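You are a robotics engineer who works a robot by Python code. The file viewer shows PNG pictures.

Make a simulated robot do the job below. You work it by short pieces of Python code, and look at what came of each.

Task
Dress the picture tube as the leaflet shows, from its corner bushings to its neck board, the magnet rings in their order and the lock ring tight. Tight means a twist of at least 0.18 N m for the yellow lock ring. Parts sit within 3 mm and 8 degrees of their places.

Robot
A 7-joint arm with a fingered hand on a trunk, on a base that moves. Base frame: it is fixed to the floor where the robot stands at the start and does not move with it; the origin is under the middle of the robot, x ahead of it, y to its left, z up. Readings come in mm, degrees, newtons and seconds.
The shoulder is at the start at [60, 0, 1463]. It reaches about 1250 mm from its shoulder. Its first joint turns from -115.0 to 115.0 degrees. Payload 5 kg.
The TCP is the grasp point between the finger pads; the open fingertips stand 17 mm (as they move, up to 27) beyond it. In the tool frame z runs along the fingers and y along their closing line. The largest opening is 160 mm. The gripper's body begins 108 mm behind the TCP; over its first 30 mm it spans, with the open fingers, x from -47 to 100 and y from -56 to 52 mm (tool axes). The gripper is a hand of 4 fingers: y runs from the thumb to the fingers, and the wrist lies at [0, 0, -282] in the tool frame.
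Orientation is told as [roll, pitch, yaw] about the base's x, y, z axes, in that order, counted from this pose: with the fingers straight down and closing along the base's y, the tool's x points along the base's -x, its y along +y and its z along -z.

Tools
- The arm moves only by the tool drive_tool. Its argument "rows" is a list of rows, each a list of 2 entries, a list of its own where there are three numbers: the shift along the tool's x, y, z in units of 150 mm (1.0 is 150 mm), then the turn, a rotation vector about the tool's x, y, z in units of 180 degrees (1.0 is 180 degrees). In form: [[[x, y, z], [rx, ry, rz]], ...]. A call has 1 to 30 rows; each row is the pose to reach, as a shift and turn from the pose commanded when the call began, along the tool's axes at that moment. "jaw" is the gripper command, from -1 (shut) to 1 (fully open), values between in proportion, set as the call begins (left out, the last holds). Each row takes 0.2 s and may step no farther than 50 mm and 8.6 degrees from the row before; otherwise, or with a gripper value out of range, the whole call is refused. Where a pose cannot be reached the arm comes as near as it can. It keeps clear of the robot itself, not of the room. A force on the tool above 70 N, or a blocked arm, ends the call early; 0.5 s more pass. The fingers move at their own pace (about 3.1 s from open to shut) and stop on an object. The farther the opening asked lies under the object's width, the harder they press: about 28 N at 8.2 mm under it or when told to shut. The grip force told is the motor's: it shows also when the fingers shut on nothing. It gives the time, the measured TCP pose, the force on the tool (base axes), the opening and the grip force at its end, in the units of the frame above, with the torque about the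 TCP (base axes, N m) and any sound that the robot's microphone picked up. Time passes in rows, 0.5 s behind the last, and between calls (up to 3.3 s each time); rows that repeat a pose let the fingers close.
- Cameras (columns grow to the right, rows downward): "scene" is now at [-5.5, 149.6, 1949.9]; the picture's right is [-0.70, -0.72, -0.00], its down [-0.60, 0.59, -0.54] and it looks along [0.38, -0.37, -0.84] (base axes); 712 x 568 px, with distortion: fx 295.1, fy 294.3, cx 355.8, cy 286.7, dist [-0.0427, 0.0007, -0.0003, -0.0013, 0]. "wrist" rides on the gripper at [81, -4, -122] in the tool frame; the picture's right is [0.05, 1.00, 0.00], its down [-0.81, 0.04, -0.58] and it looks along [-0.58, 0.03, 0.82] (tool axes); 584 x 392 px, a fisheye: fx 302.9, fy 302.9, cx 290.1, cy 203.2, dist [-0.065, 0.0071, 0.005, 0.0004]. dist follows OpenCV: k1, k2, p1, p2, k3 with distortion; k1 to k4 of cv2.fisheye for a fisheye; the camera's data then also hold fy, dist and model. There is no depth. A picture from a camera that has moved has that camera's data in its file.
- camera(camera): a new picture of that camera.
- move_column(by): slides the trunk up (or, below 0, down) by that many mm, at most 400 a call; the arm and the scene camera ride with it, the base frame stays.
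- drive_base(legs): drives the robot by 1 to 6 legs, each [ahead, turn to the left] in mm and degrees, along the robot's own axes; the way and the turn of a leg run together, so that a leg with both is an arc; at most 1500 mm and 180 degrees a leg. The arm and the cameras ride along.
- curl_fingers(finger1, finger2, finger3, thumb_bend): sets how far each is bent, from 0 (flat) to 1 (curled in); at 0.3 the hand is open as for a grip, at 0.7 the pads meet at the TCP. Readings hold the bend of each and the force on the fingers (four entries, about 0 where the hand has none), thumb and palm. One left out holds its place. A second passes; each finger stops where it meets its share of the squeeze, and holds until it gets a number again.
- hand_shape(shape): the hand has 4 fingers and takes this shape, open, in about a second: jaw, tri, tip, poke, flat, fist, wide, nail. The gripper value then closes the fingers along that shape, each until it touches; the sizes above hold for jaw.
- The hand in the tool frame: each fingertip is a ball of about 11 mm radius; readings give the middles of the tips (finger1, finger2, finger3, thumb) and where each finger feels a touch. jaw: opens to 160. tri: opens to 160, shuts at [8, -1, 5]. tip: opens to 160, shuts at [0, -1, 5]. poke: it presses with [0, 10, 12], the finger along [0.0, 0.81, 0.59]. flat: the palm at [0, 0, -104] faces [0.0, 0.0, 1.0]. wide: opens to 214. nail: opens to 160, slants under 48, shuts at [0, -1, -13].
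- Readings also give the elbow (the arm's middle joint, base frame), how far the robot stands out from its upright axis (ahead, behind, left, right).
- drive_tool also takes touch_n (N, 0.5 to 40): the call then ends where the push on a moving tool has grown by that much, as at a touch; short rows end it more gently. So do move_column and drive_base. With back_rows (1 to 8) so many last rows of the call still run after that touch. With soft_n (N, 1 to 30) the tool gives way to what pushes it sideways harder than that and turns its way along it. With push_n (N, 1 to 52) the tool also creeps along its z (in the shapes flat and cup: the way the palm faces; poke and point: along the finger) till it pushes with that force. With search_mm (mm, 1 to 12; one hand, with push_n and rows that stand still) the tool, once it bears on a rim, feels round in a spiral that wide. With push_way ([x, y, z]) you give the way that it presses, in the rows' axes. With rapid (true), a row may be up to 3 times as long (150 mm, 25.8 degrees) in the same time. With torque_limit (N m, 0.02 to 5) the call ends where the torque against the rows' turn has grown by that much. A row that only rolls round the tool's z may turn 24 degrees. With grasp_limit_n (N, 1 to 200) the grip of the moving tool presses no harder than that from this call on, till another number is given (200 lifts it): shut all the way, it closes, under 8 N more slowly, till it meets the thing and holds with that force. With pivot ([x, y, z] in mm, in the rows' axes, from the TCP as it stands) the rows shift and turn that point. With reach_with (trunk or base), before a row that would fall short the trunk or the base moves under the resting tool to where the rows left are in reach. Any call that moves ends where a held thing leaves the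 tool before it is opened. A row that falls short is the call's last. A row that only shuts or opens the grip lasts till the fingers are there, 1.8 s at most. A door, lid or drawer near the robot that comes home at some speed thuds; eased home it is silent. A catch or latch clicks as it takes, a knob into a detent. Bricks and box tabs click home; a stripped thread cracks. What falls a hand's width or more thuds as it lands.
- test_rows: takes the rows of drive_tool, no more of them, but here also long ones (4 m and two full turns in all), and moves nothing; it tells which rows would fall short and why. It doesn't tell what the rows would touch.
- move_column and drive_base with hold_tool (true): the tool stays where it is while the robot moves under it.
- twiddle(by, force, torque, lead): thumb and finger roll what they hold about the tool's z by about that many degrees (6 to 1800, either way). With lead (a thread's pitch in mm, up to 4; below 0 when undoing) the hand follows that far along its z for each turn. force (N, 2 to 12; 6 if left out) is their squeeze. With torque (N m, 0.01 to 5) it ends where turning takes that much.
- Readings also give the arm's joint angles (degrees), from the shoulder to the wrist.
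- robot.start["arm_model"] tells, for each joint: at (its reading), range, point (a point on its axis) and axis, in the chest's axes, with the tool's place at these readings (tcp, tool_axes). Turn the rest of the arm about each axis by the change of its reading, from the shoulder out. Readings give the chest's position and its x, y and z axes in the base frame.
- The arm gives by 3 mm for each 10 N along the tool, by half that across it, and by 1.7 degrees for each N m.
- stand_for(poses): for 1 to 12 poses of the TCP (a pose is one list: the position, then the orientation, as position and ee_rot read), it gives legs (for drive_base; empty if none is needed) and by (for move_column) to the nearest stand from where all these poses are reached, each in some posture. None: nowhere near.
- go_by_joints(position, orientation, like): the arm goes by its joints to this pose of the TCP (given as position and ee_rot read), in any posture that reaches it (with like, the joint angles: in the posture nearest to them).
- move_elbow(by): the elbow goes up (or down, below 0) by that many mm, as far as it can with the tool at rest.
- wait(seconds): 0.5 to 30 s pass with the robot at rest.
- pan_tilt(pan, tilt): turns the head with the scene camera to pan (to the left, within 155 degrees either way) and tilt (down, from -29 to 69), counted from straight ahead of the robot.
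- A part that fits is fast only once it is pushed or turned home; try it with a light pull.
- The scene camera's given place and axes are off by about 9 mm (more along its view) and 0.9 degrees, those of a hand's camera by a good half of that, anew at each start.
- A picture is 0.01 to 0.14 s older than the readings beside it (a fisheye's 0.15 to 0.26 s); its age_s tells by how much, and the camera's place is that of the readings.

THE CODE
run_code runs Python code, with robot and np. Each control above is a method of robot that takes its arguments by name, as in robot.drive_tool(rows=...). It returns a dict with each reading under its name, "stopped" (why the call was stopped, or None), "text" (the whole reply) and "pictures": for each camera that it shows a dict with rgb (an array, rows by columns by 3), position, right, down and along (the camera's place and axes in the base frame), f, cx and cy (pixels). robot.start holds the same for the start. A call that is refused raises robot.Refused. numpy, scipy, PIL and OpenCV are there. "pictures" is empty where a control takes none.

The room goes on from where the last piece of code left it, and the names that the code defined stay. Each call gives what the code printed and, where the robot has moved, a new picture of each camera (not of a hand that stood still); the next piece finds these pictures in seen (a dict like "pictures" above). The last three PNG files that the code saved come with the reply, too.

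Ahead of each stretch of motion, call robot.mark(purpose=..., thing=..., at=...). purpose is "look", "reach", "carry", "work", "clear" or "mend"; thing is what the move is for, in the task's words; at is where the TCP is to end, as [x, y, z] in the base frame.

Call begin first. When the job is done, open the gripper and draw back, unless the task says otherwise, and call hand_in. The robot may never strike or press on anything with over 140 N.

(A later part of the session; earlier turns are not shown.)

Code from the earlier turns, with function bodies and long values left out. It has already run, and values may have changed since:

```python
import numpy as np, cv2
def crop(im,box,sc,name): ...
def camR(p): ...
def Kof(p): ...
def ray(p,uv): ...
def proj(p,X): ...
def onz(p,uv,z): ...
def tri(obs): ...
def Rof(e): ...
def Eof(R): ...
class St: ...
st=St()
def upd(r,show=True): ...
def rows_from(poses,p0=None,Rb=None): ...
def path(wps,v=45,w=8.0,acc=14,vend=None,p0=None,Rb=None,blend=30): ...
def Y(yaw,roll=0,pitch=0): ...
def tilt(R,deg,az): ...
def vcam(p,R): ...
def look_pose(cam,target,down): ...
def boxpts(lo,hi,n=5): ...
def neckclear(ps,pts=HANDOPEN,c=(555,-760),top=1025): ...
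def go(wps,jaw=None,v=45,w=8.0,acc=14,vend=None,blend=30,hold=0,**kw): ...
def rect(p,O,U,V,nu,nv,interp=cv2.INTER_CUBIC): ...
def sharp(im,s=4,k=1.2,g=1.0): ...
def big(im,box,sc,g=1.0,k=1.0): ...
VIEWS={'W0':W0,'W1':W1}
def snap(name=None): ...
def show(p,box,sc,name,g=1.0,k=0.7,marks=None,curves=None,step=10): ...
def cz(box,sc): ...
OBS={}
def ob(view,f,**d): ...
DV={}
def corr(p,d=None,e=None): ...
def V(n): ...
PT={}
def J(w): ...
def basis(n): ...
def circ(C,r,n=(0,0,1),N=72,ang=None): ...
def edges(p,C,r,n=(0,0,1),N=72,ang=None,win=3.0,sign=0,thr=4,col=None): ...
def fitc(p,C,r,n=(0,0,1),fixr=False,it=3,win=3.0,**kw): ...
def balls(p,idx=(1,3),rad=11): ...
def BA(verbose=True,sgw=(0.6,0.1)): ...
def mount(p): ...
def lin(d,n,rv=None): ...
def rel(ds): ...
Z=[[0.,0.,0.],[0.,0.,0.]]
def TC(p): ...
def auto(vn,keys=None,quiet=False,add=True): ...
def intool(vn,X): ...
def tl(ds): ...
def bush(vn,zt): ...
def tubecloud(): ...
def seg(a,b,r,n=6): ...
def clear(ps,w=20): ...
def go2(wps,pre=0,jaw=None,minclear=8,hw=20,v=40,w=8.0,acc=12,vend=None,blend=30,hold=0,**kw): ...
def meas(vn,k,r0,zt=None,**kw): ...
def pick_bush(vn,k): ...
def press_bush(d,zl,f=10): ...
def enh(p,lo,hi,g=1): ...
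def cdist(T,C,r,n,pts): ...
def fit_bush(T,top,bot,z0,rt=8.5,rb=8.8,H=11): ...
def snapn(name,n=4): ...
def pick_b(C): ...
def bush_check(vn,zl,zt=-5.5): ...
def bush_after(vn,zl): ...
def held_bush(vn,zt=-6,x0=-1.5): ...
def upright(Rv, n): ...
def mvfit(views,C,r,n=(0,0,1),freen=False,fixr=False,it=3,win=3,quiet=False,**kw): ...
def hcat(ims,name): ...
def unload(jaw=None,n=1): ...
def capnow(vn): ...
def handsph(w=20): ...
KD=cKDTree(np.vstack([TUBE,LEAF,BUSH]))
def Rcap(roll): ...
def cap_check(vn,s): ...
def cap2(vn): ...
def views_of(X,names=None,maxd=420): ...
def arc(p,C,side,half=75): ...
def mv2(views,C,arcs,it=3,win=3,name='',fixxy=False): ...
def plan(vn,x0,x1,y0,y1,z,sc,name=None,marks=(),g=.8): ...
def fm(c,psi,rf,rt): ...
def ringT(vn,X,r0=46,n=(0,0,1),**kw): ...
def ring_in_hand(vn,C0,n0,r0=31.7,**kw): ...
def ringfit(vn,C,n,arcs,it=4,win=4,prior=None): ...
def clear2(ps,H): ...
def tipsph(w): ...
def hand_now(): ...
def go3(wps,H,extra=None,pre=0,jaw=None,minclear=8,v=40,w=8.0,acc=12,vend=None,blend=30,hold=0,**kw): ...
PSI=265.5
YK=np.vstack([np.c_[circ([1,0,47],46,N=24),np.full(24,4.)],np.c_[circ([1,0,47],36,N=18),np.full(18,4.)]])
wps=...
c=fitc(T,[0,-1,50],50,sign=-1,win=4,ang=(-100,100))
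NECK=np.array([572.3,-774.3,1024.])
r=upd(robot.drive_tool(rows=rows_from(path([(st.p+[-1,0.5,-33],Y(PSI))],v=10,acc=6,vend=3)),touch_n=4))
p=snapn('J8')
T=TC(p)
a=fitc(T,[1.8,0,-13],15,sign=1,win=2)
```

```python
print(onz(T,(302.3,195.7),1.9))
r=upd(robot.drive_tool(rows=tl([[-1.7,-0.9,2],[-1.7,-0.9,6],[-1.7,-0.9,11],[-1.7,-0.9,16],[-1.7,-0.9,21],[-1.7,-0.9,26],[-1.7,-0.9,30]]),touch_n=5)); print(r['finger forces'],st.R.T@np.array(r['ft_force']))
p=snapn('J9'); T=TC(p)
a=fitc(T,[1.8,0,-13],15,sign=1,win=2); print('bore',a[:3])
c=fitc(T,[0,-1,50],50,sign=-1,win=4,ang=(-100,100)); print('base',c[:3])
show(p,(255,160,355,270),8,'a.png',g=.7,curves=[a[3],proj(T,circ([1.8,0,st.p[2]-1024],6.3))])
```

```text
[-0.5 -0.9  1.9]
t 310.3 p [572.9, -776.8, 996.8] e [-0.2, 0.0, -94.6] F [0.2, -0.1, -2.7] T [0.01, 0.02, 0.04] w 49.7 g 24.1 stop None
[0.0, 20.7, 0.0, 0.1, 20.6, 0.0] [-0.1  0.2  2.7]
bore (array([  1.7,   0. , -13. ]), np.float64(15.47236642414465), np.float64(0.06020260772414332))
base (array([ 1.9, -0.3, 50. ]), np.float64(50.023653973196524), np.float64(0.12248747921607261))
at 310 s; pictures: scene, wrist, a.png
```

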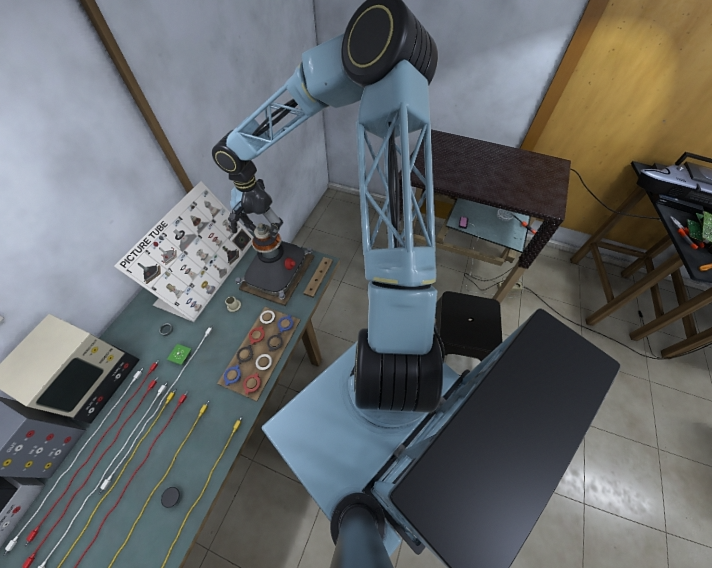

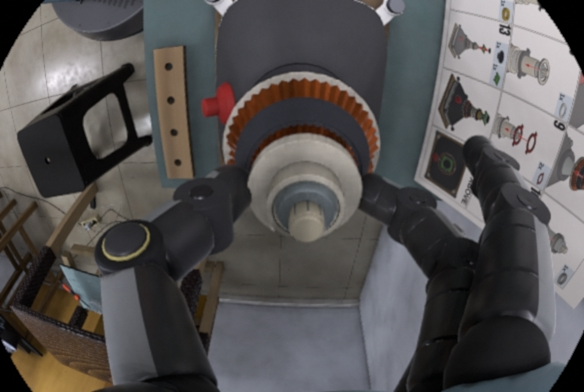

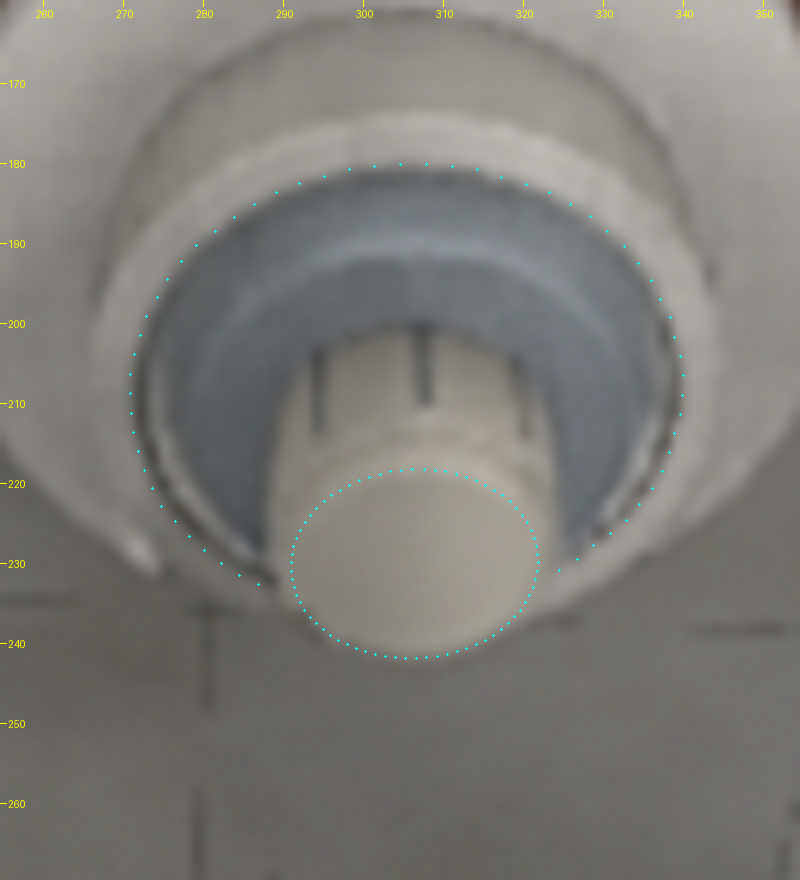

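```python
r=upd(robot.drive_tool(rows=rel([[0,0,-z] for z in (5,10,15,20,25,30,35,40,45,49,52,55,57,59,61)]),touch_n=6)); print(r['finger forces'],st.R.T@np.array(r['ft_force']))
p=snapn('J10'); T=TC(p)
c=fitc(T,[1.8,0,50],50,sign=-1,win=4,ang=(-100,100)); print('base',c[:3])
show(p,(190,50,420,330),3.5,'a.png',g=.7)
```

```text
t 313.5 p [572.9, -777.4, 943.5] e [0.0, -0.2, -94.6] F [0.6, 0.3, -1.5] T [-0.01, -0.02, -0.02] w 49.7 g 24.1 stop stopped in row 13: the force on the tool changed by as much as was asked; the commanded pose now lies on the row's line, as far along as the tool got
[0.0, 22.0, 0.0, 0.0, 22.1, 0.0] [0.4 0.6 1.5]
base (array([ 2.2, -0.3, 50. ]), np.float64(50.255538152034205), np.float64(0.10879217894645876))
at 314 s; pictures: scene, wrist, a.png
```

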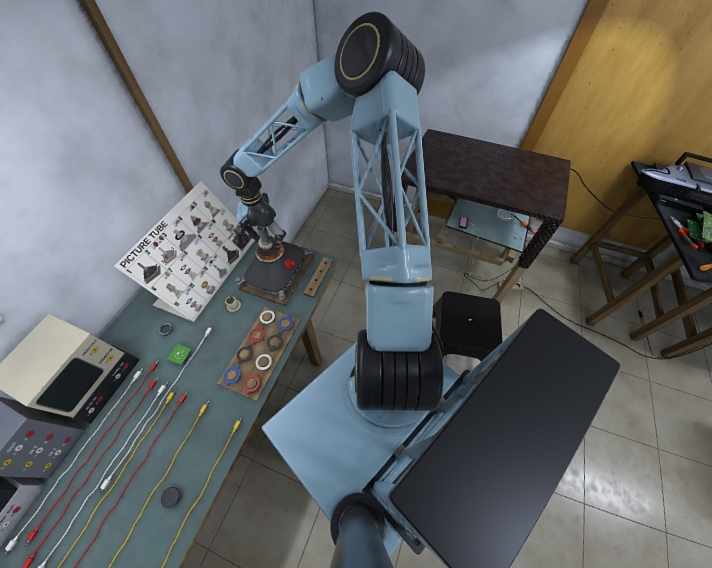

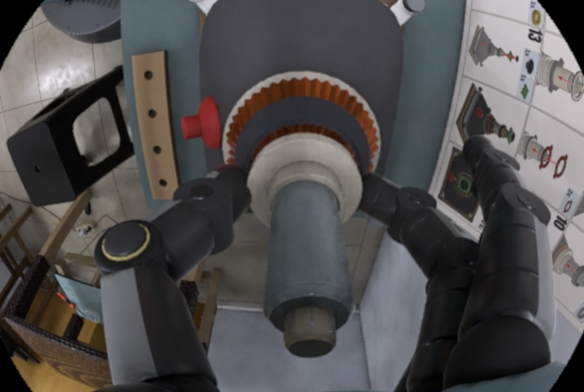

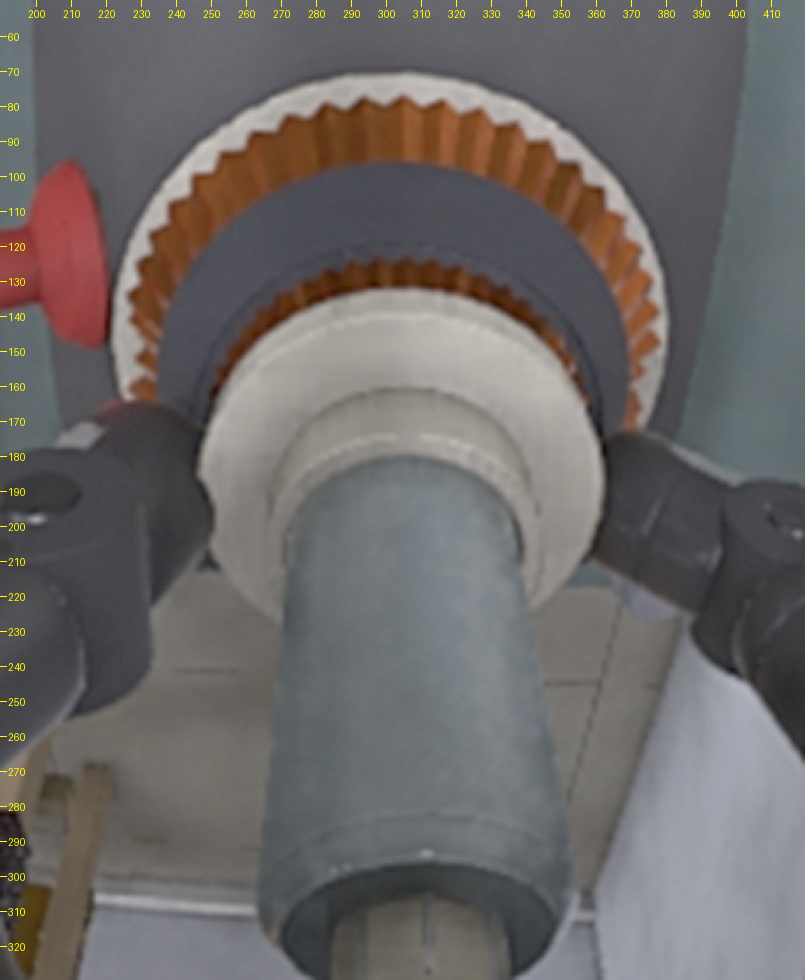

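```python
robot.mark(purpose='work',thing='yoke',at=[572.9,-777.4,942.5])
r=upd(robot.drive_tool(rows=[Z]*4,push_n=8)); print(r['finger forces'])
p=snapn('J11'); T=TC(p)
c=fitc(T,[1.8,0,50],50,sign=-1,win=4,ang=(-100,100)); print('base',c[:3])
robot.mark(purpose='clear',thing='yoke',at=[572,-770,1050])
r=unload(jaw=J(76),n=2)
p=snapn('J12'); T=TC(p)
c=fitc(T,[1.8,0,50],50,sign=-1,win=4,ang=(-100,100)); print('base',c[:3])
s=dict(seen['scene']) if False else robot.camera(camera='scene')['pictures']['scene']
s=dict(s); VIEWS['S3']=s
plan(corr(s),600,1100,-700,-150,761,2,'a.png',marks=[(850.8,-434.2,21)])
plan('J0',700,950,-520,-290,768,4,'b.png',marks=[(850.8,-434.2,21)])
```

```text
t 314.5 p [573.2, -778.6, 942.7] e [0.0, -0.1, -94.1] F [-0.5, -0.7, 5.3] T [-0.02, -0.03, -0.05] w 49.7 g 24.2 stop None
[0.0, 21.8, 0.1, 0.0, 22.1, 0.0]
base (array([ 2. , -0.3, 50. ]), np.float64(50.387107262481145), np.float64(0.10404535880238441))
t 315.4 p [572.3, -777.6, 942.5] e [0.0, 0.0, -94.1] F [0.7, -0.7, -1.1] T [0.0, 0.0, 0.0] w 54.1 g 0.1 stop None
base (array([ 1.7,  0.4, 50. ]), np.float64(50.478905267608546), np.float64(0.13612740832773795))
at 316 s; pictures: scene, wrist, a.png, b.png
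```

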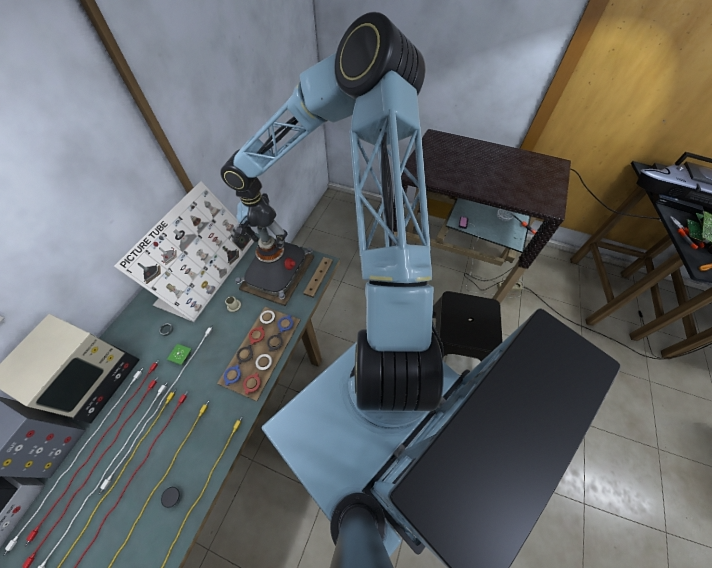

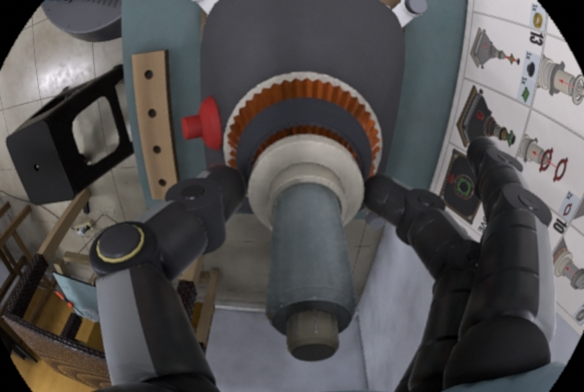

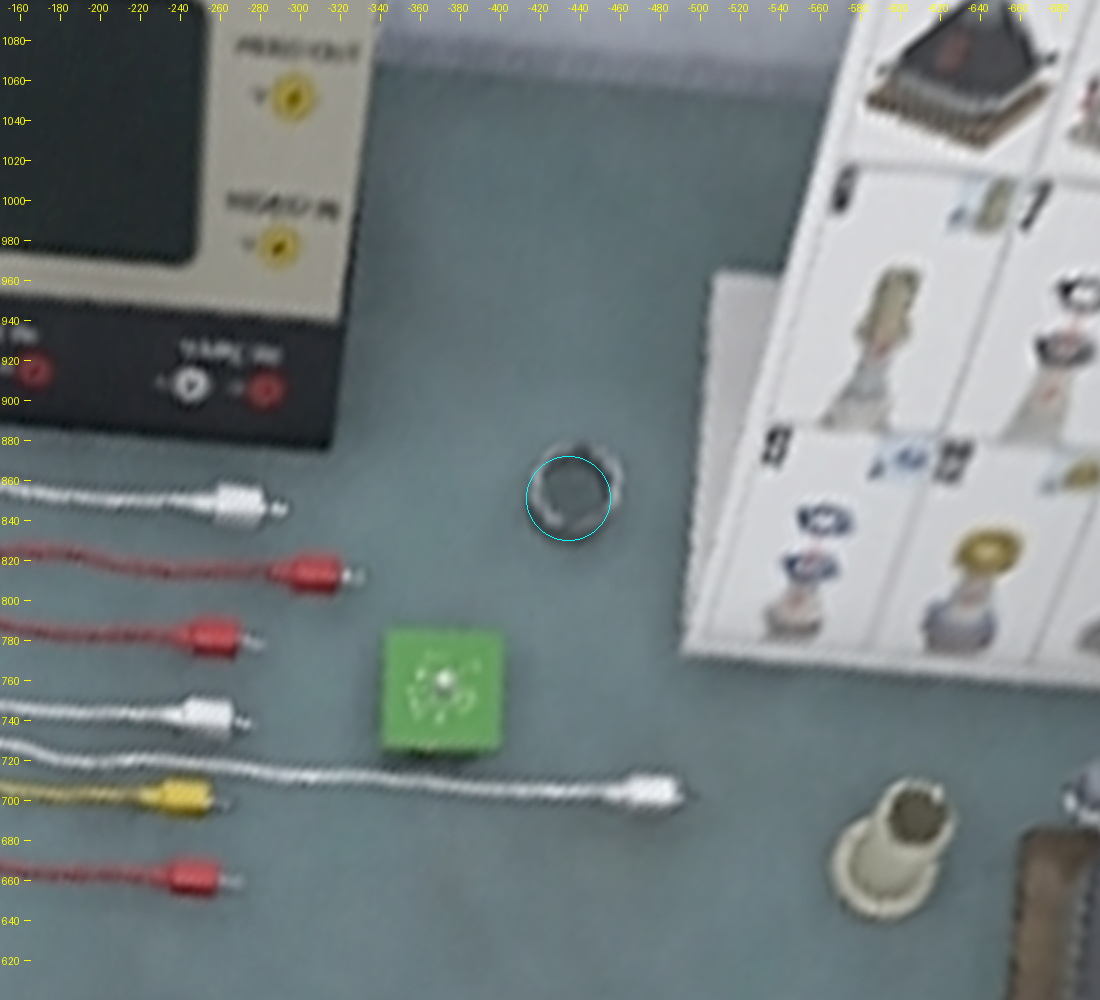

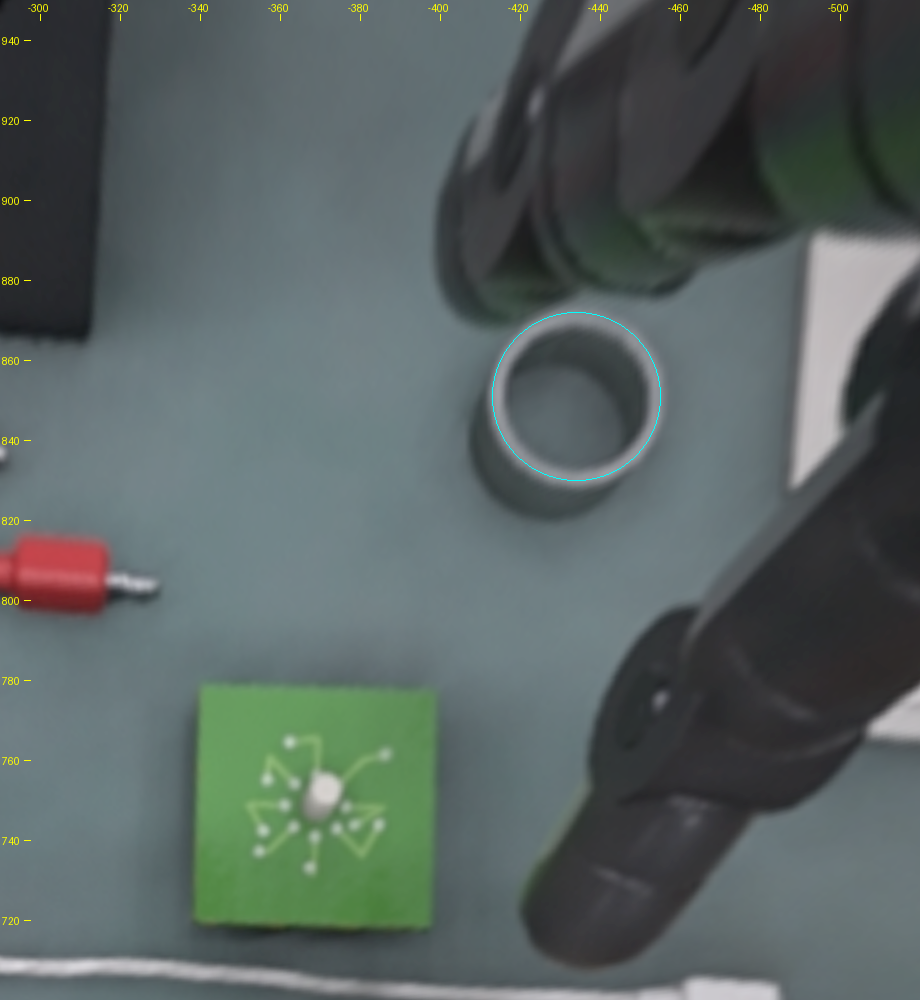

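```python
vs=['J0','J4','J5']
for v in ('J0','A0','A1','H0','I9','H1'): print(v,proj(V(v),[847.5,-432.5,771]).round())
C,r_,_=mvfit(['J0','A0','A1','S3'],[847.5,-432.5,771],20.7,sign=-1,thr=3,win=2)
p=V('J0'); ct=fitc(p,[847.5,-432.5,771],20.7,sign=-1,win=1.5); print(ct[:3]); ci=fitc(p,ct[0],17.8,sign=1,win=1.5); print(ci[:3])
cur=[ct[3],ci[3]]+[proj(p,circ([ct[0][0],ct[0][1],z],ct[1],ang=(100,200),N=20)) for z in (761,)]
show(p,(470,155,525,215),14,'a.png',g=.7,curves=cur)
from scipy.spatial import cKDTree
gy,gz=np.meshgrid(np.arange(-318,-50,6.),np.arange(761,1000,6.)); gx,gz2=np.meshgrid(np.arange(870,1060,6.),np.arange(761,1000,6.)); wy,wz=np.meshgrid(np.arange(-950,-300,10.),np.arange(761,1400,10.))
MON=np.vstack([np.c_[870+0.075*(gy.ravel()+318),gy.ravel(),gz.ravel()],np.c_[gx.ravel(),-314-0.075*(gx.ravel()-870),gz2.ravel()],np.c_[1055+0.075*(wy.ravel()+450),wy.ravel(),wz.ravel()]])
YKC=np.vstack([circ([572.3,-774.3,z],r0,N=40) for z,r0 in ((894,50),(900,46),(910,40),(920,35),(930,31),(937,28.3),(944,28.3),(944,22),(950,17.5),(956,17.5))])
KD0=KD.data.copy(); KD=cKDTree(np.vstack([KD0,MON,YKC]))
lf=KD0[(KD0[:,0]>745)&(KD0[:,1]>-520)]; print(lf[lf[:,1].argmax()],lf[lf[:,2].argmax()])
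for psi in (265.5,275,285,295):
  for pit in (0,-4,4):
    R=Y(psi,0,pit); print(psi,pit,(R@[0,0,-1]).round(2).tolist(),clear2([(np.array([847.5,-432.5,z]),R) for z in (765,790,820,860)],handsph(44)))
```

```text
J0 [501. 187.]
A0 [111. -40.]
A1 [105. -41.]
H0 [ 58. -56.]
I9 [ 82. -58.]
H1 [ 77. -36.]
C [ 857.  -438.   761.7] r 22.81 n [0.0, 0.0, 1.0] {'J0': 0.22, 'S3': 0.13}
(array([ 847.8, -432.1,  771. ]), np.float64(21.858794799202354), np.float64(0.2504790585248369))
(array([ 847.5, -432.2,  771. ]), np.float64(17.800071742680185), np.float64(0.14381877995121073))
[ 768.1 -487.3  765.9] [ 906.7 -516.5 1025.4]
265.5 0 [0.0, 0.0, 1.0] (np.float64(1.8), 0, [0.0, 0.0, -150.0, 55.0])
265.5 -4 [0.01, 0.07, 1.0] (np.float64(6.2), 0, [85.0, -4.0, -128.0, 22.0])
265.5 4 [-0.01, -0.07, 1.0] (np.float64(-8.6), 0, [0.0, 0.0, -150.0, 55.0])
275 0 [0.0, 0.0, 1.0] (np.float64(1.8), 0, [0.0, 0.0, -150.0, 55.0])
275 -4 [-0.01, 0.07, 1.0] (np.float64(12.2), 0, [0.0, 0.0, -150.0, 55.0])
275 4 [0.01, -0.07, 1.0] (np.float64(-8.6), 0, [0.0, 0.0, -150.0, 55.0])
285 0 [0.0, 0.0, 1.0] (np.float64(1.8), 0, [0.0, 0.0, -150.0, 55.0])
285 -4 [-0.02, 0.07, 1.0] (np.float64(11.9), 0, [0.0, 0.0, -150.0, 55.0])
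285 4 [0.02, -0.07, 1.0] (np.float64(-8.2), 0, [0.0, 0.0, -150.0, 55.0])
295 0 [0.0, 0.0, 1.0] (np.float64(1.8), 0, [0.0, 0.0, -150.0, 55.0])
295 -4 [-0.03, 0.06, 1.0] (np.float64(11.4), 0, [0.0, 0.0, -150.0, 55.0])
295 4 [0.03, -0.06, 1.0] (np.float64(-7.5), 0, [0.0, 0.0, -150.0, 55.0])
at 316 s; pictures: a.png
```

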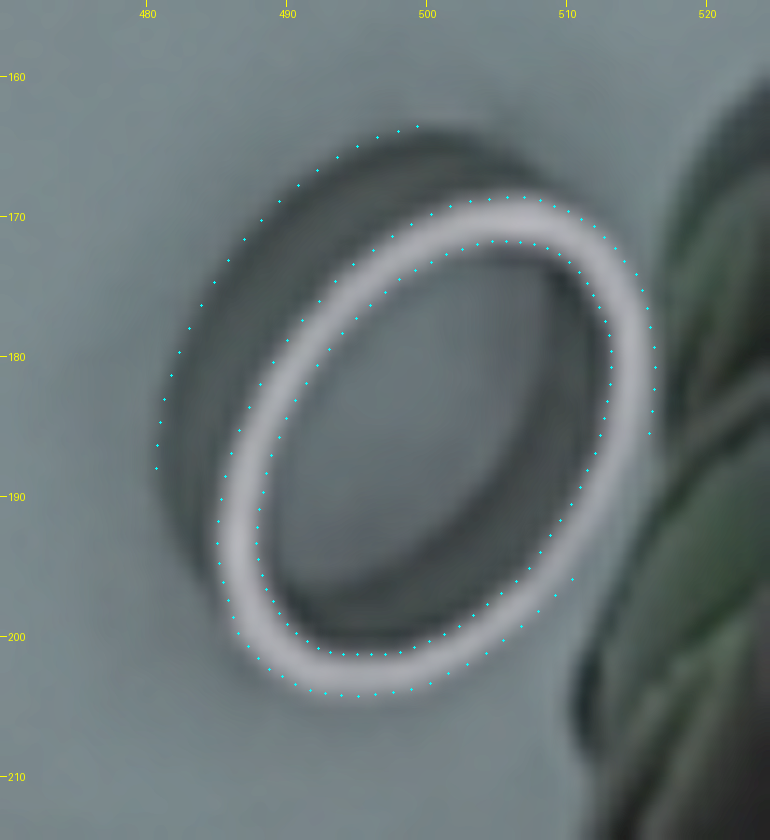

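```python
r=upd(robot.hand_shape(shape='nail'))
robot.mark(purpose='reach',thing='clamp ring',at=[847.5,-432.5,764])
RC=Y(280,0,-4)
wps=[(np.array([572,-776,1000.]),Y(PSI)),(np.array([580,-720,1050.]),Y(PSI)),(np.array([690,-480,990.]),Y(272,0,-2)),(np.array([815,-425,890.]),RC),(np.array([846,-428,840.]),RC),(np.array([847.5,-431,800.]),RC)]
ps=path(wps,v=45,acc=14,blend=25); print(clear2(ps[:5],tipsph(130)),clear2(ps[4:],handsph(44)),clear2(ps[4:10],tipsph(100)))
assert min(clear2(ps[:5],tipsph(130))[0],clear2(ps[4:],handsph(44))[0],clear2(ps[4:10],tipsph(100))[0])>7
r=upd(robot.drive_tool(rows=rows_from(ps),jaw=J(43))); print(len(ps),r['joint angles'],r['fingertips'])
p=snapn('K0')
```

```text
t 316.6 p [572.2, -777.6, 942.5] e [-0.1, -0.1, -94.1] F [-0.5, 0.2, 0.1] T [0.02, 0.01, -0.01] w 159.8 g 0.0 stop None
(np.float64(37.2), 0, [0.0, 76.0, 6.0, 11.0]) (np.float64(5.0), 7, [-30.0, 123.0, -13.0, 12.0]) (np.float64(66.2), 5, [-30.0, 123.0, -13.0, 12.0])
Traceback (most recent call last):
  File "code151", line 6, in <module>
    assert min(clear2(ps[:5],tipsph(130))[0],clear2(ps[4:],handsph(44))[0],clear2(ps[4:10],tipsph(100))[0])>7
           ^^^^^^^^^^^^^^^^^^^^^^^^^^^^^^^^^^^^^^^^^^^^^^^^^^^^^^^^^^^^^^^^^^^^^^^^^^^^^^^^^^^^^^^^^^^^^^^^^^
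AssertionError
at 317 s; pictures: scene, wrist
```

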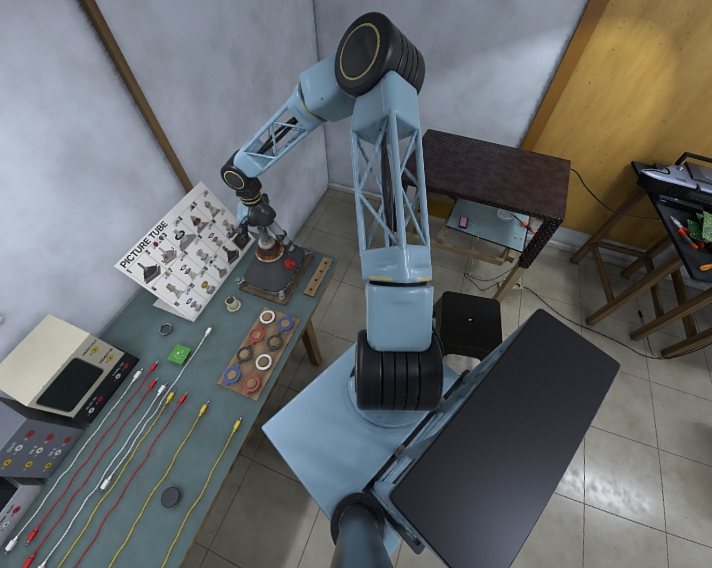

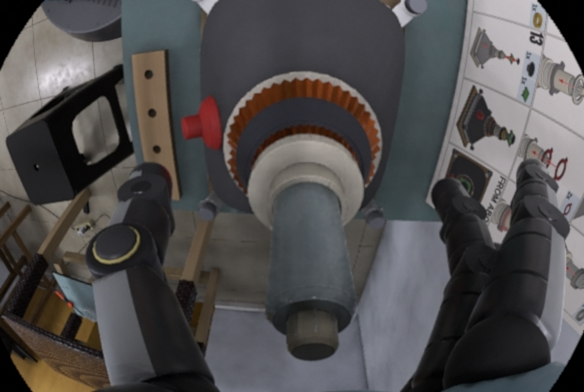

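```python
wps=[(np.array([572,-776,1000.]),Y(PSI)),(np.array([580,-720,1050.]),Y(PSI)),(np.array([675,-445,985.]),Y(277,0,-3)),(np.array([810,-424,885.]),RC),(np.array([846,-428,840.]),RC),(np.array([847.5,-431,800.]),RC)]
ps=path(wps,v=45,acc=14,blend=25); cs=(clear2(ps[:5],tipsph(130)),clear2(ps[4:],handsph(44)),clear2(ps[4:10],tipsph(100))); print(cs)
assert min(c[0] for c in cs)>7
r=upd(robot.drive_tool(rows=rows_from(ps),jaw=J(43))); print(len(ps),r['joint angles'],r['fingertips'])
p=snapn('K0'); T=TC(p); nt=st.R.T@[0,0,-1.]
X=intool('K0',[847.7,-432.1,770]); print(X,nt)
a=fitc(T,X,21.3,n=nt,sign=-1,win=4); print(a[:3]); b=fitc(T,a[0],18.3,n=nt,sign=1,win=2); print(b[:3])
show(p,(220,100,390,240),6,'a.png',g=.7,curves=[a[3],b[3]])
```

```text
((np.float64(37.2), 0, [0.0, 76.0, 6.0, 11.0]), (np.float64(16.6), 14, [0.0, 0.0, -150.0, 55.0]), (np.float64(72.5), 0, [0.0, -63.0, 4.0, 13.0]))
t 320.9 p [848.8, -432.4, 801.7] e [0.0, -3.8, -80.2] F [1.1, -0.7, -0.2] T [0.01, 0.02, 0.02] w 41.7 g 0.0 stop None
19 [-1.6, 70.2, 43.0, 80.4, -59.4, 52.9, 23.7] [[29.1, 124.8, -14.5], [-0.4, 32.8, -12.0], [-30.5, 124.1, -14.4], [-0.4, -33.8, -13.6]]
[ 1.7 -1.2 32.7] [0.1 0.  1. ]
(array([-0.9, -0.1, 32.8]), np.float64(21.629335675119265), np.float64(0.03288227496327423))
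(array([-0.8, -0.1, 32.8]), np.float64(18.46323482723273), np.float64(0.0436353378784613))
at 321 s; pictures: scene, wrist, a.png
```

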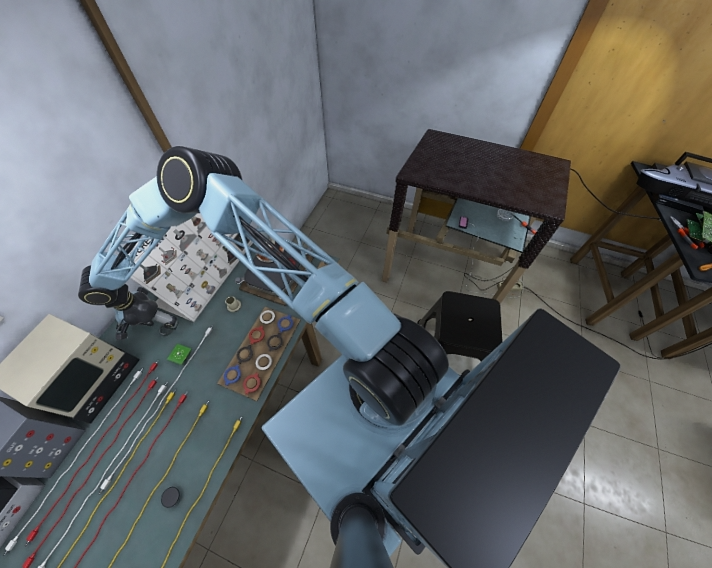

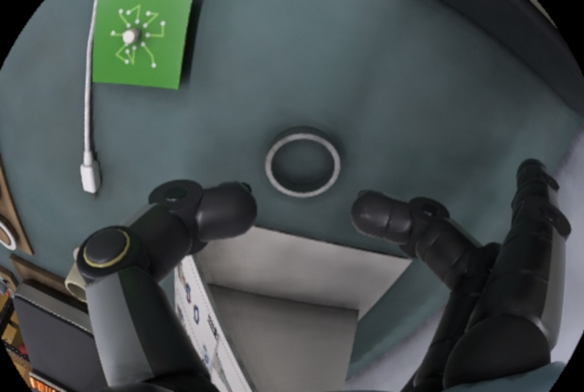

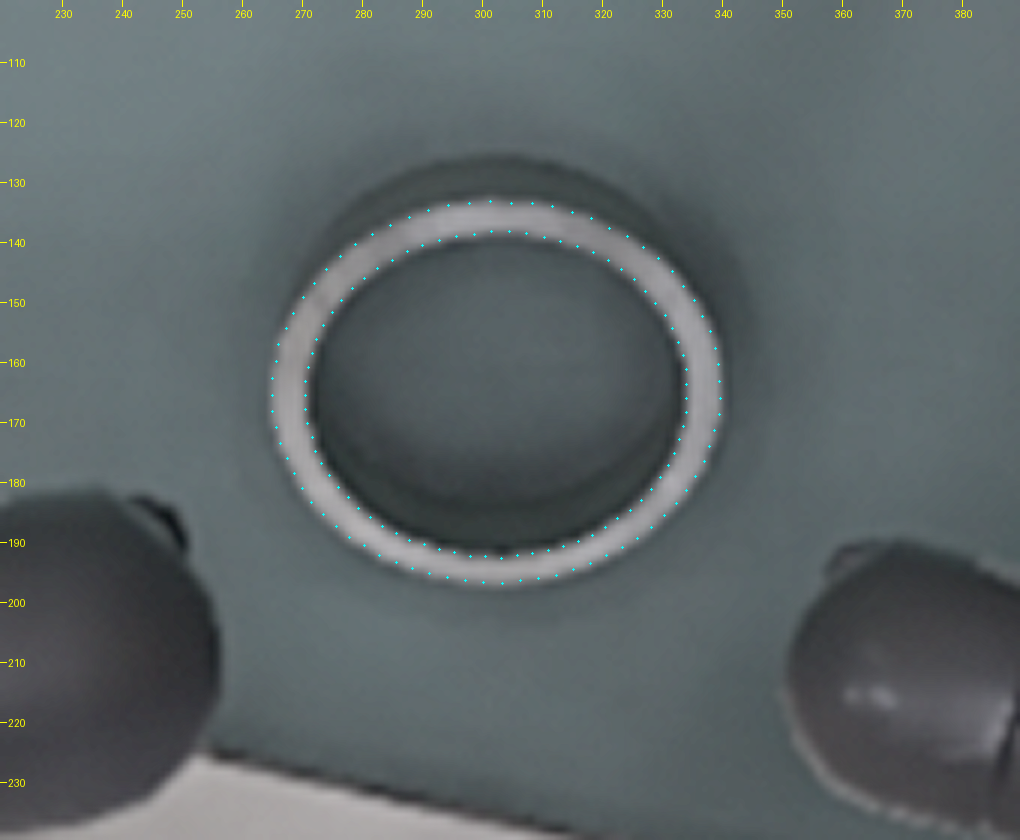

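```python
print([ (h,proj(T,circ(a[0]+h*nt/np.linalg.norm(nt),21.5,nt,N=2,ang=(0,1)))[0].round(1).tolist()) for h in (8,9,10,11)])
def hover(vn,X,zt,dx=-0.5,dy=-1.3):
    "TCP position that brings tool-frame point X to (dx,dy,zt)"
    return st.p+st.R@(np.array(X)-[dx,dy,zt])
tp=hover('K0',a[0],-2.0); R0_=st.R.copy(); p0_=st.p.copy(); a0=a
r=upd(robot.drive_tool(rows=rows_from(path([(tp,RC)],v=14,acc=8,vend=3))))
p=snapn('K1'); T=TC(p); nt=st.R.T@[0,0,-1.]
X=st.R.T@(p0_+R0_@a0[0]-st.p); print(X)
a=fitc(T,X,21.5,n=nt,sign=-1,win=4,ang=(-60,60)); print(a[:3]); b=fitc(T,X,18.4,n=nt,sign=1,win=4); print(b[:3])
show(p,(220,130,390,260),6,'a.png',g=.7,curves=[a[3],b[3]])
```

```text
[(8, [304.4, 127.4]), (9, [304.3, 126.7]), (10, [304.3, 126.0]), (11, [304.2, 125.3])]
t 322.1 p [851.0, -434.0, 766.2] e [0.1, -4.2, -79.8] F [0.2, -0.1, -0.1] T [0.0, -0.02, 0.01] w 41.7 g 0.1 stop None
[-1.3 -2.  -2.7]
(array([ 1.6, -1.4, -2.9]), np.float64(21.208429909071786), np.float64(0.03304868579894382))
(array([ 1.6, -1.5, -2.9]), np.float64(18.17234289254927), np.float64(0.03613661453276862))
at 322 s; pictures: scene, wrist, a.png
```

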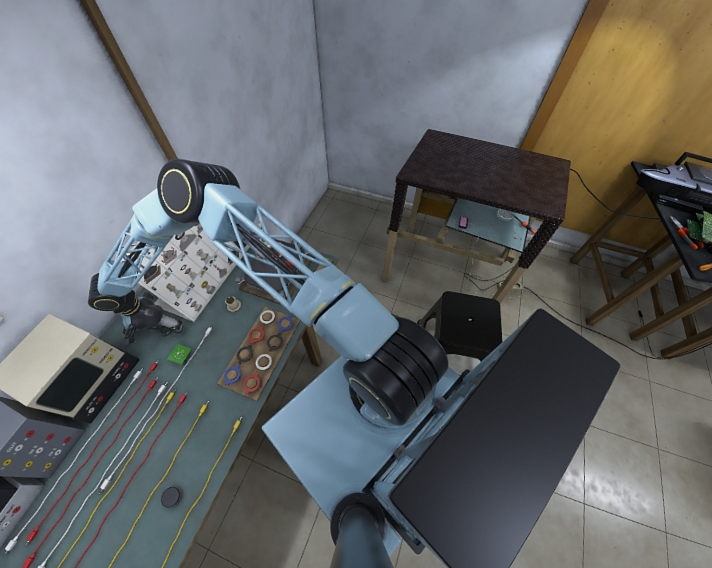

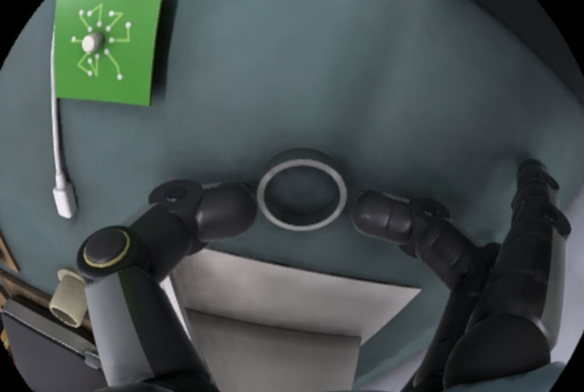

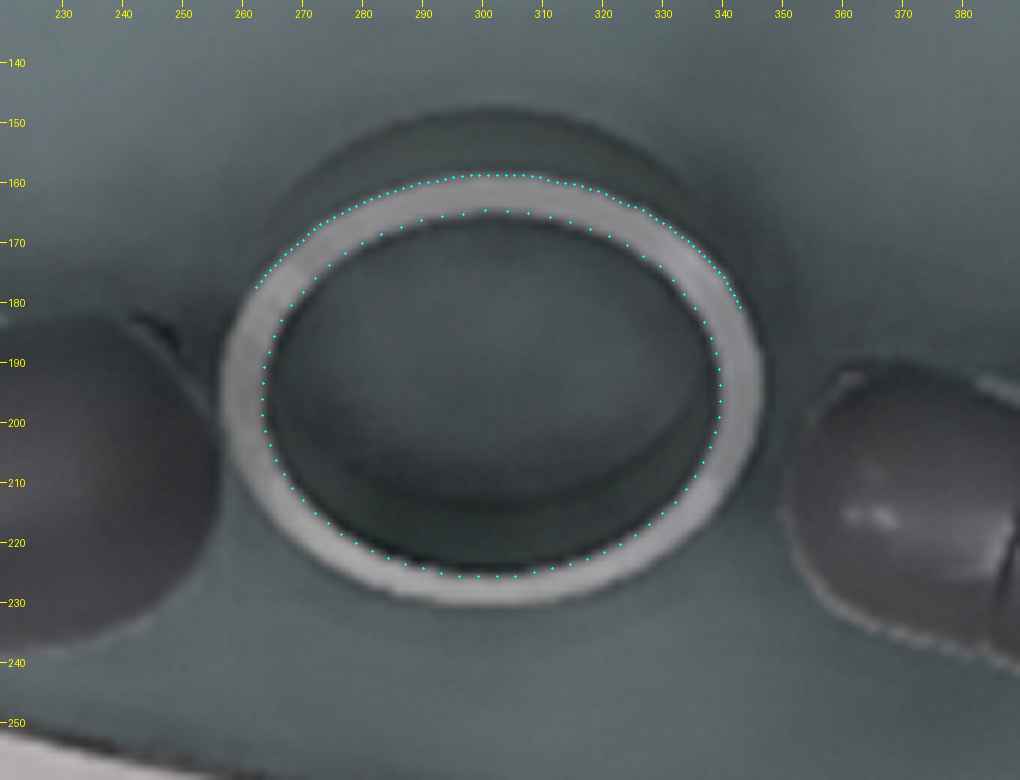

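```python
def corner(p,uv,w=4):
    g=p['rgb'].astype(np.float32); g=(g[...,1]-0.5*(g[...,0]+g[...,2]))
    c=np.array([[uv]],np.float32); cv2.cornerSubPix(g,c,(w,w),(-1,-1),(3,30,0.01)); return tuple(c[0,0].astype(float))
gB={'gFL':(778,-340.5),'gFR':(776,-399),'gNR':(717.5,-398),'gNL':(719,-339)}
for k,xy in gB.items():
    X=onz(V('J0'),proj(V('J0'),[*xy,768]),772); PT[k]=X
obs={'J0':{'gNL':(402.5,80.5),'gFL':(466,90.5),'gFR':(454,153.5),'gNR':(394.5,150.3)}}
for k,uv in obs['J0'].items(): PT[k]=onz(V('J0'),uv,772)
for v in ('J0','J1','J3','J5','K0','K1','I9','H0'):
    for k in gB:
        uv=proj(V(v),PT[k])
        if 8<uv[0]<576 and 8<uv[1]<384 and np.hypot(uv[0]-290,uv[1]-203)<310:
            c=corner(VIEWS[v],corner(VIEWS[v],uv,6),3); print(v,k,np.round(uv,1),np.round(c,1))
            if np.hypot(*(np.array(c)-uv))<7: OBS.setdefault(k,{})[v]=c
OBS['clamp']={'J0':tuple(proj(V('J0'),[847.6,-432.15,771])),'K0':tuple(proj(TC(VIEWS['K0']),a0[0])),'K1':tuple(proj(T,b[0]))}; PT['clamp']=np.array([847.6,-432.15,771])
auto('J3',quiet=True);auto('J5',quiet=True)
BA(False); print({k:PT[k].round(1).tolist() for k in list(gB)+['clamp']}); print(DV['K0'],DV['K1']); print(intool('K0',PT['clamp']),intool('K1',PT['clamp']))
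```

```text
J0 gFL [466.   90.5] [465.8  90.6]
J0 gFR [454.  153.5] [453.7 153.5]
J0 gNR [394.5 150.3] [394.2 150.3]
J0 gNL [402.5  80.5] [402.5  81.2]
J1 gFL [499.8 108.8] [498.7 108. ]
J1 gFR [481.4 180.9] [480.1 180.5]
J1 gNR [415.9 178.7] [415.2 177.7]
J1 gNL [429.8  96.1] [429.5  96. ]
J3 gFL [503.6 113.7] [503.8 113. ]
J3 gFR [484.2 186.1] [484.1 186.5]
J3 gNR [418.8 184.6] [418.  184.7]
J3 gNL [433.7 101.3] [433.7 101.1]
J5 gFL [493.5 105.8] [492.7 104.6]
J5 gFR [476.7 175.2] [475.7 174.8]
J5 gNR [413.3 172.7] [412.1 171.8]
J5 gNL [425.8  93.9] [425.3  92.9]
K0 gFR [179.5  86.6] [177.8  88.8]
K0 gNR [93.9 79.7] [91.8 81.3]
K1 gFR [149.2 104.9] [148.4 105.6]
K1 gNR [55.2 96.1] [55.6 96.9]
I9 gNR [64.1 18.6] [63.8 18.6]
I9 gNL [42.8 26.9] [42.9 27.1]
H0 gNR [68.6 39.9] [68.  40.9]
H0 gNL [41.9 70.3] [41.4 70.8]
{'gFL': [776.6, -339.4, 771.7], 'gFR': [774.4, -396.9, 772.5], 'gNR': [716.7, -395.2, 772.6], 'gNL': [718.2, -337.7, 772.8], 'clamp': [849.3, -433.3, 769.4]}
[-0.  -1.1  0.2  0.1  0.  -0. ] [ 0.   0.2 -1.  -0.  -0.1  0.1]
[-0.7  0.1 32.5] [ 0.1 -1.2 -1. ]
at 322 s; pictures: none, as the robot has not moved
```

```python
r=upd(robot.drive_tool(rows=tl([[0.5,0.2,2.5],[0.5,0.2,4.2]])))
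r=upd(robot.drive_tool(rows=[Z]*5,jaw=-1,grasp_limit_n=10)); print(r['fingertips'],r['finger forces'])
assert r['finger forces'][1]>3
robot.mark(purpose='carry',thing='clamp ring',at=[572,-775,950])
r=upd(robot.drive_tool(rows=tl([[0,0,-2],[0,0,-6],[0,0,-12],[0,0,-18]]))); print(r['fingertips'],r['finger forces'])
p=snapn('K2'); T=TC(p)
T,C,n,Es=ringfit('K2',[-0.5,-1.5,-5],nt,[(21.6,0,(-55,55),dict(thr=2,sign=-1)),(21.6,0,(140,220),dict(thr=2,sign=-1)),(18.45,0,(-55,55),dict(thr=2,sign=1)),(18.45,0,(140,220),dict(thr=2,sign=1))],win=3)
show(p,(220,130,390,260),6,'a.png',g=.7,curves=[proj(T,circ(C,21.6,n)),proj(T,circ(C,18.45,n))])
```

```text
t 323.0 p [851.8, -433.4, 762.5] e [0.1, -4.2, -79.8] F [-0.4, 0.3, -0.4] T [-0.03, 0.02, 0.01] w 41.7 g 0.0 stop None
t 324.7 p [851.3, -432.7, 764.2] e [0.3, -4.0, -79.7] F [0.6, -0.2, 3.8] T [0.09, -0.16, -0.01] w 35.3 g 4.7 stop None
[[30.4, 114.0, -6.0], [-0.3, 27.3, -12.8], [-30.1, 111.6, -5.1], [0.2, -29.8, -13.9]] [1.5, 3.1, 0.0, 0.1, 3.7, 0.0]
t 326.0 p [851.3, -431.2, 780.3] e [-0.1, -4.3, -79.7] F [-1.0, 0.4, -0.5] T [0.02, 0.03, -0.03] w 32.8 g 10.0 stop None
[[29.9, 97.9, 3.1], [0.6, 27.3, -12.0], [-29.8, 99.0, 2.6], [0.2, -29.8, -13.9]] [0.1, 8.0, 0.0, 0.0, 7.9, 0.0]
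K2 [-0.7  0.3 -2. ] [0.062, -0.025, 1.0] 0.08 [29, 30, 30, 30]
at 326 s; pictures: scene, wrist, a.png
```

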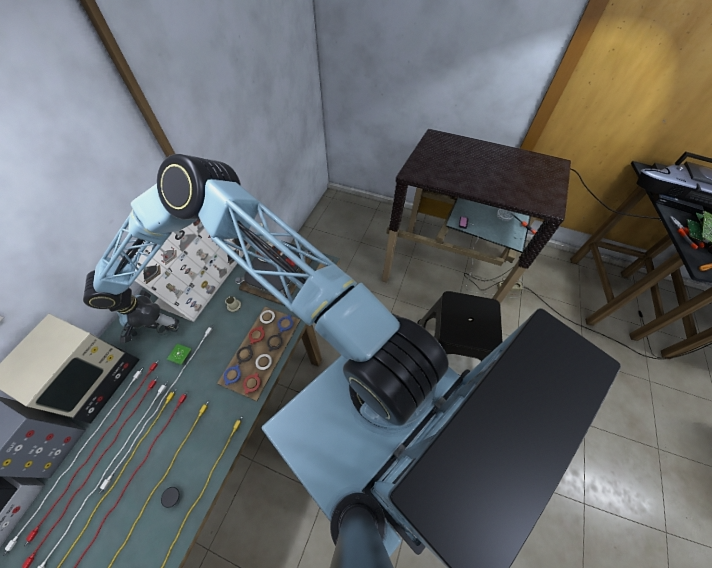

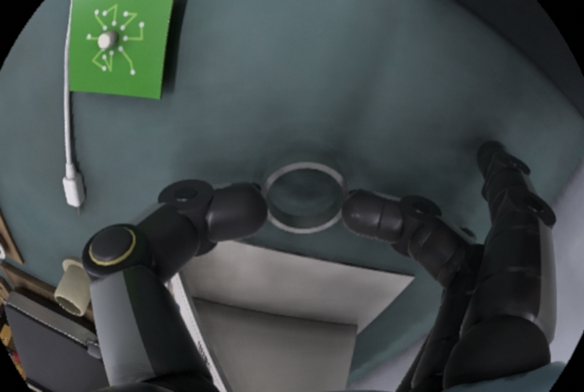

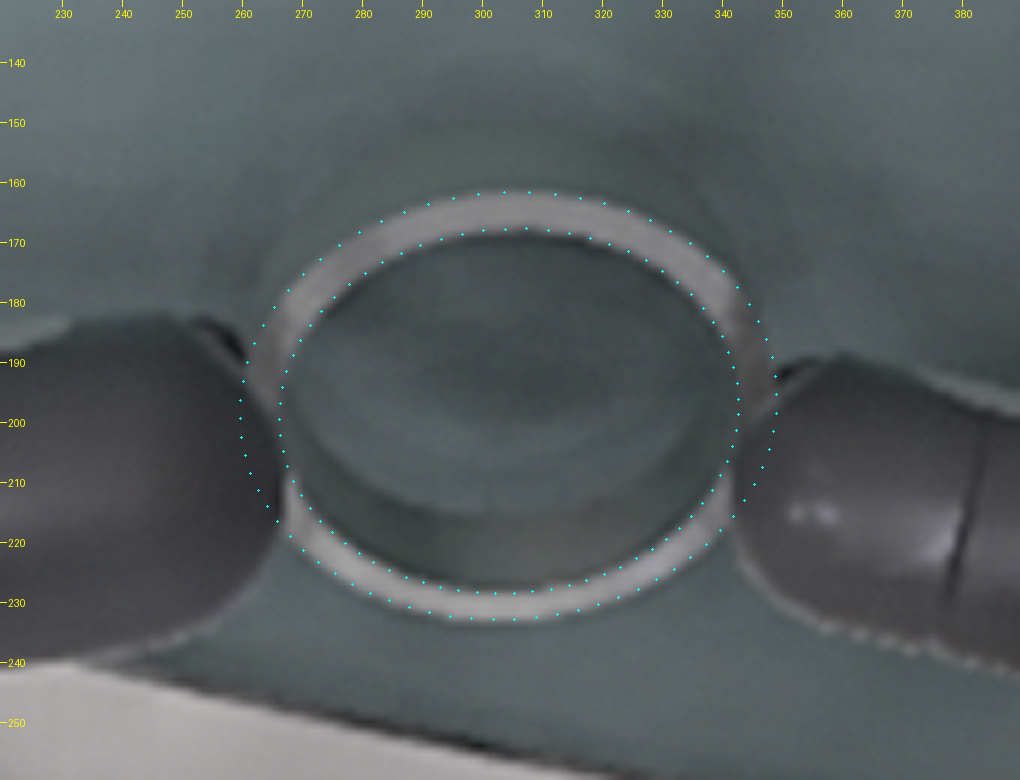

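```python
CL=np.c_[circ([-0.5,0,3],18,N=16),np.full(16,6.)]
RN=upright(Y(280),n/np.linalg.norm(n)); print(Eof(RN))
wps=[(np.array([848,-428,835.]),RC),(np.array([800,-422,890.]),RC),(np.array([675,-445,985.]),RC),(np.array([585,-700,1062.]),RN),(np.array([572.5,-775.5,1056.]),RN),(np.array([572.5,-775.5,1040.]),RN)]
go3(wps,hand_now(),CL,v=40,acc=10,vend=5,blend=20,minclear=5)
p=snapn('K3'); T=TC(p); nt=st.R.T@[0,0,-1.]
T,C,n,Es=ringfit('K3',C,n,[(21.6,0,(-55,55),dict(thr=2)),(21.6,0,(140,220),dict(thr=2)),(18.45,0,(-55,55),dict(thr=2)),(18.45,0,(140,220),dict(thr=2))],win=1.5)
X=st.R.T@(NECK-st.p); print(X)
show(p,(240,120,370,250),8,'a.png',g=.7,curves=[proj(T,circ(C,21.6,n)),proj(T,circ(X,6.3,nt))])
```

```text
[  1.4  -3.5 -80. ]
rows 21 clear (np.float64(15.2), 0, [0.0, 0.0, -150.0, 55.0]) (np.float64(9.3), 41, [18.0, 0.0, 3.0, 6.0])
t 330.7 p [570.5, -777.7, 1038.4] e [1.4, -3.3, -80.2] F [-0.7, -0.3, 0.3] T [-0.02, 0.01, 0.0] w 32.6 g 10.5 stop None
   j [50.0, 43.4, 57.5, 107.5, -48.5, 53.2, -9.3] ff [0.0, 8.0, 0.0, 0.0, 7.9, 0.1] []
K3 [-1.2  0.7 -1.3] [0.038, -0.027, 1.0] 0.23 [27, 17, 30, 26]
[ 3.9  2.  14.3]
at 331 s; pictures: scene, wrist, a.png
```

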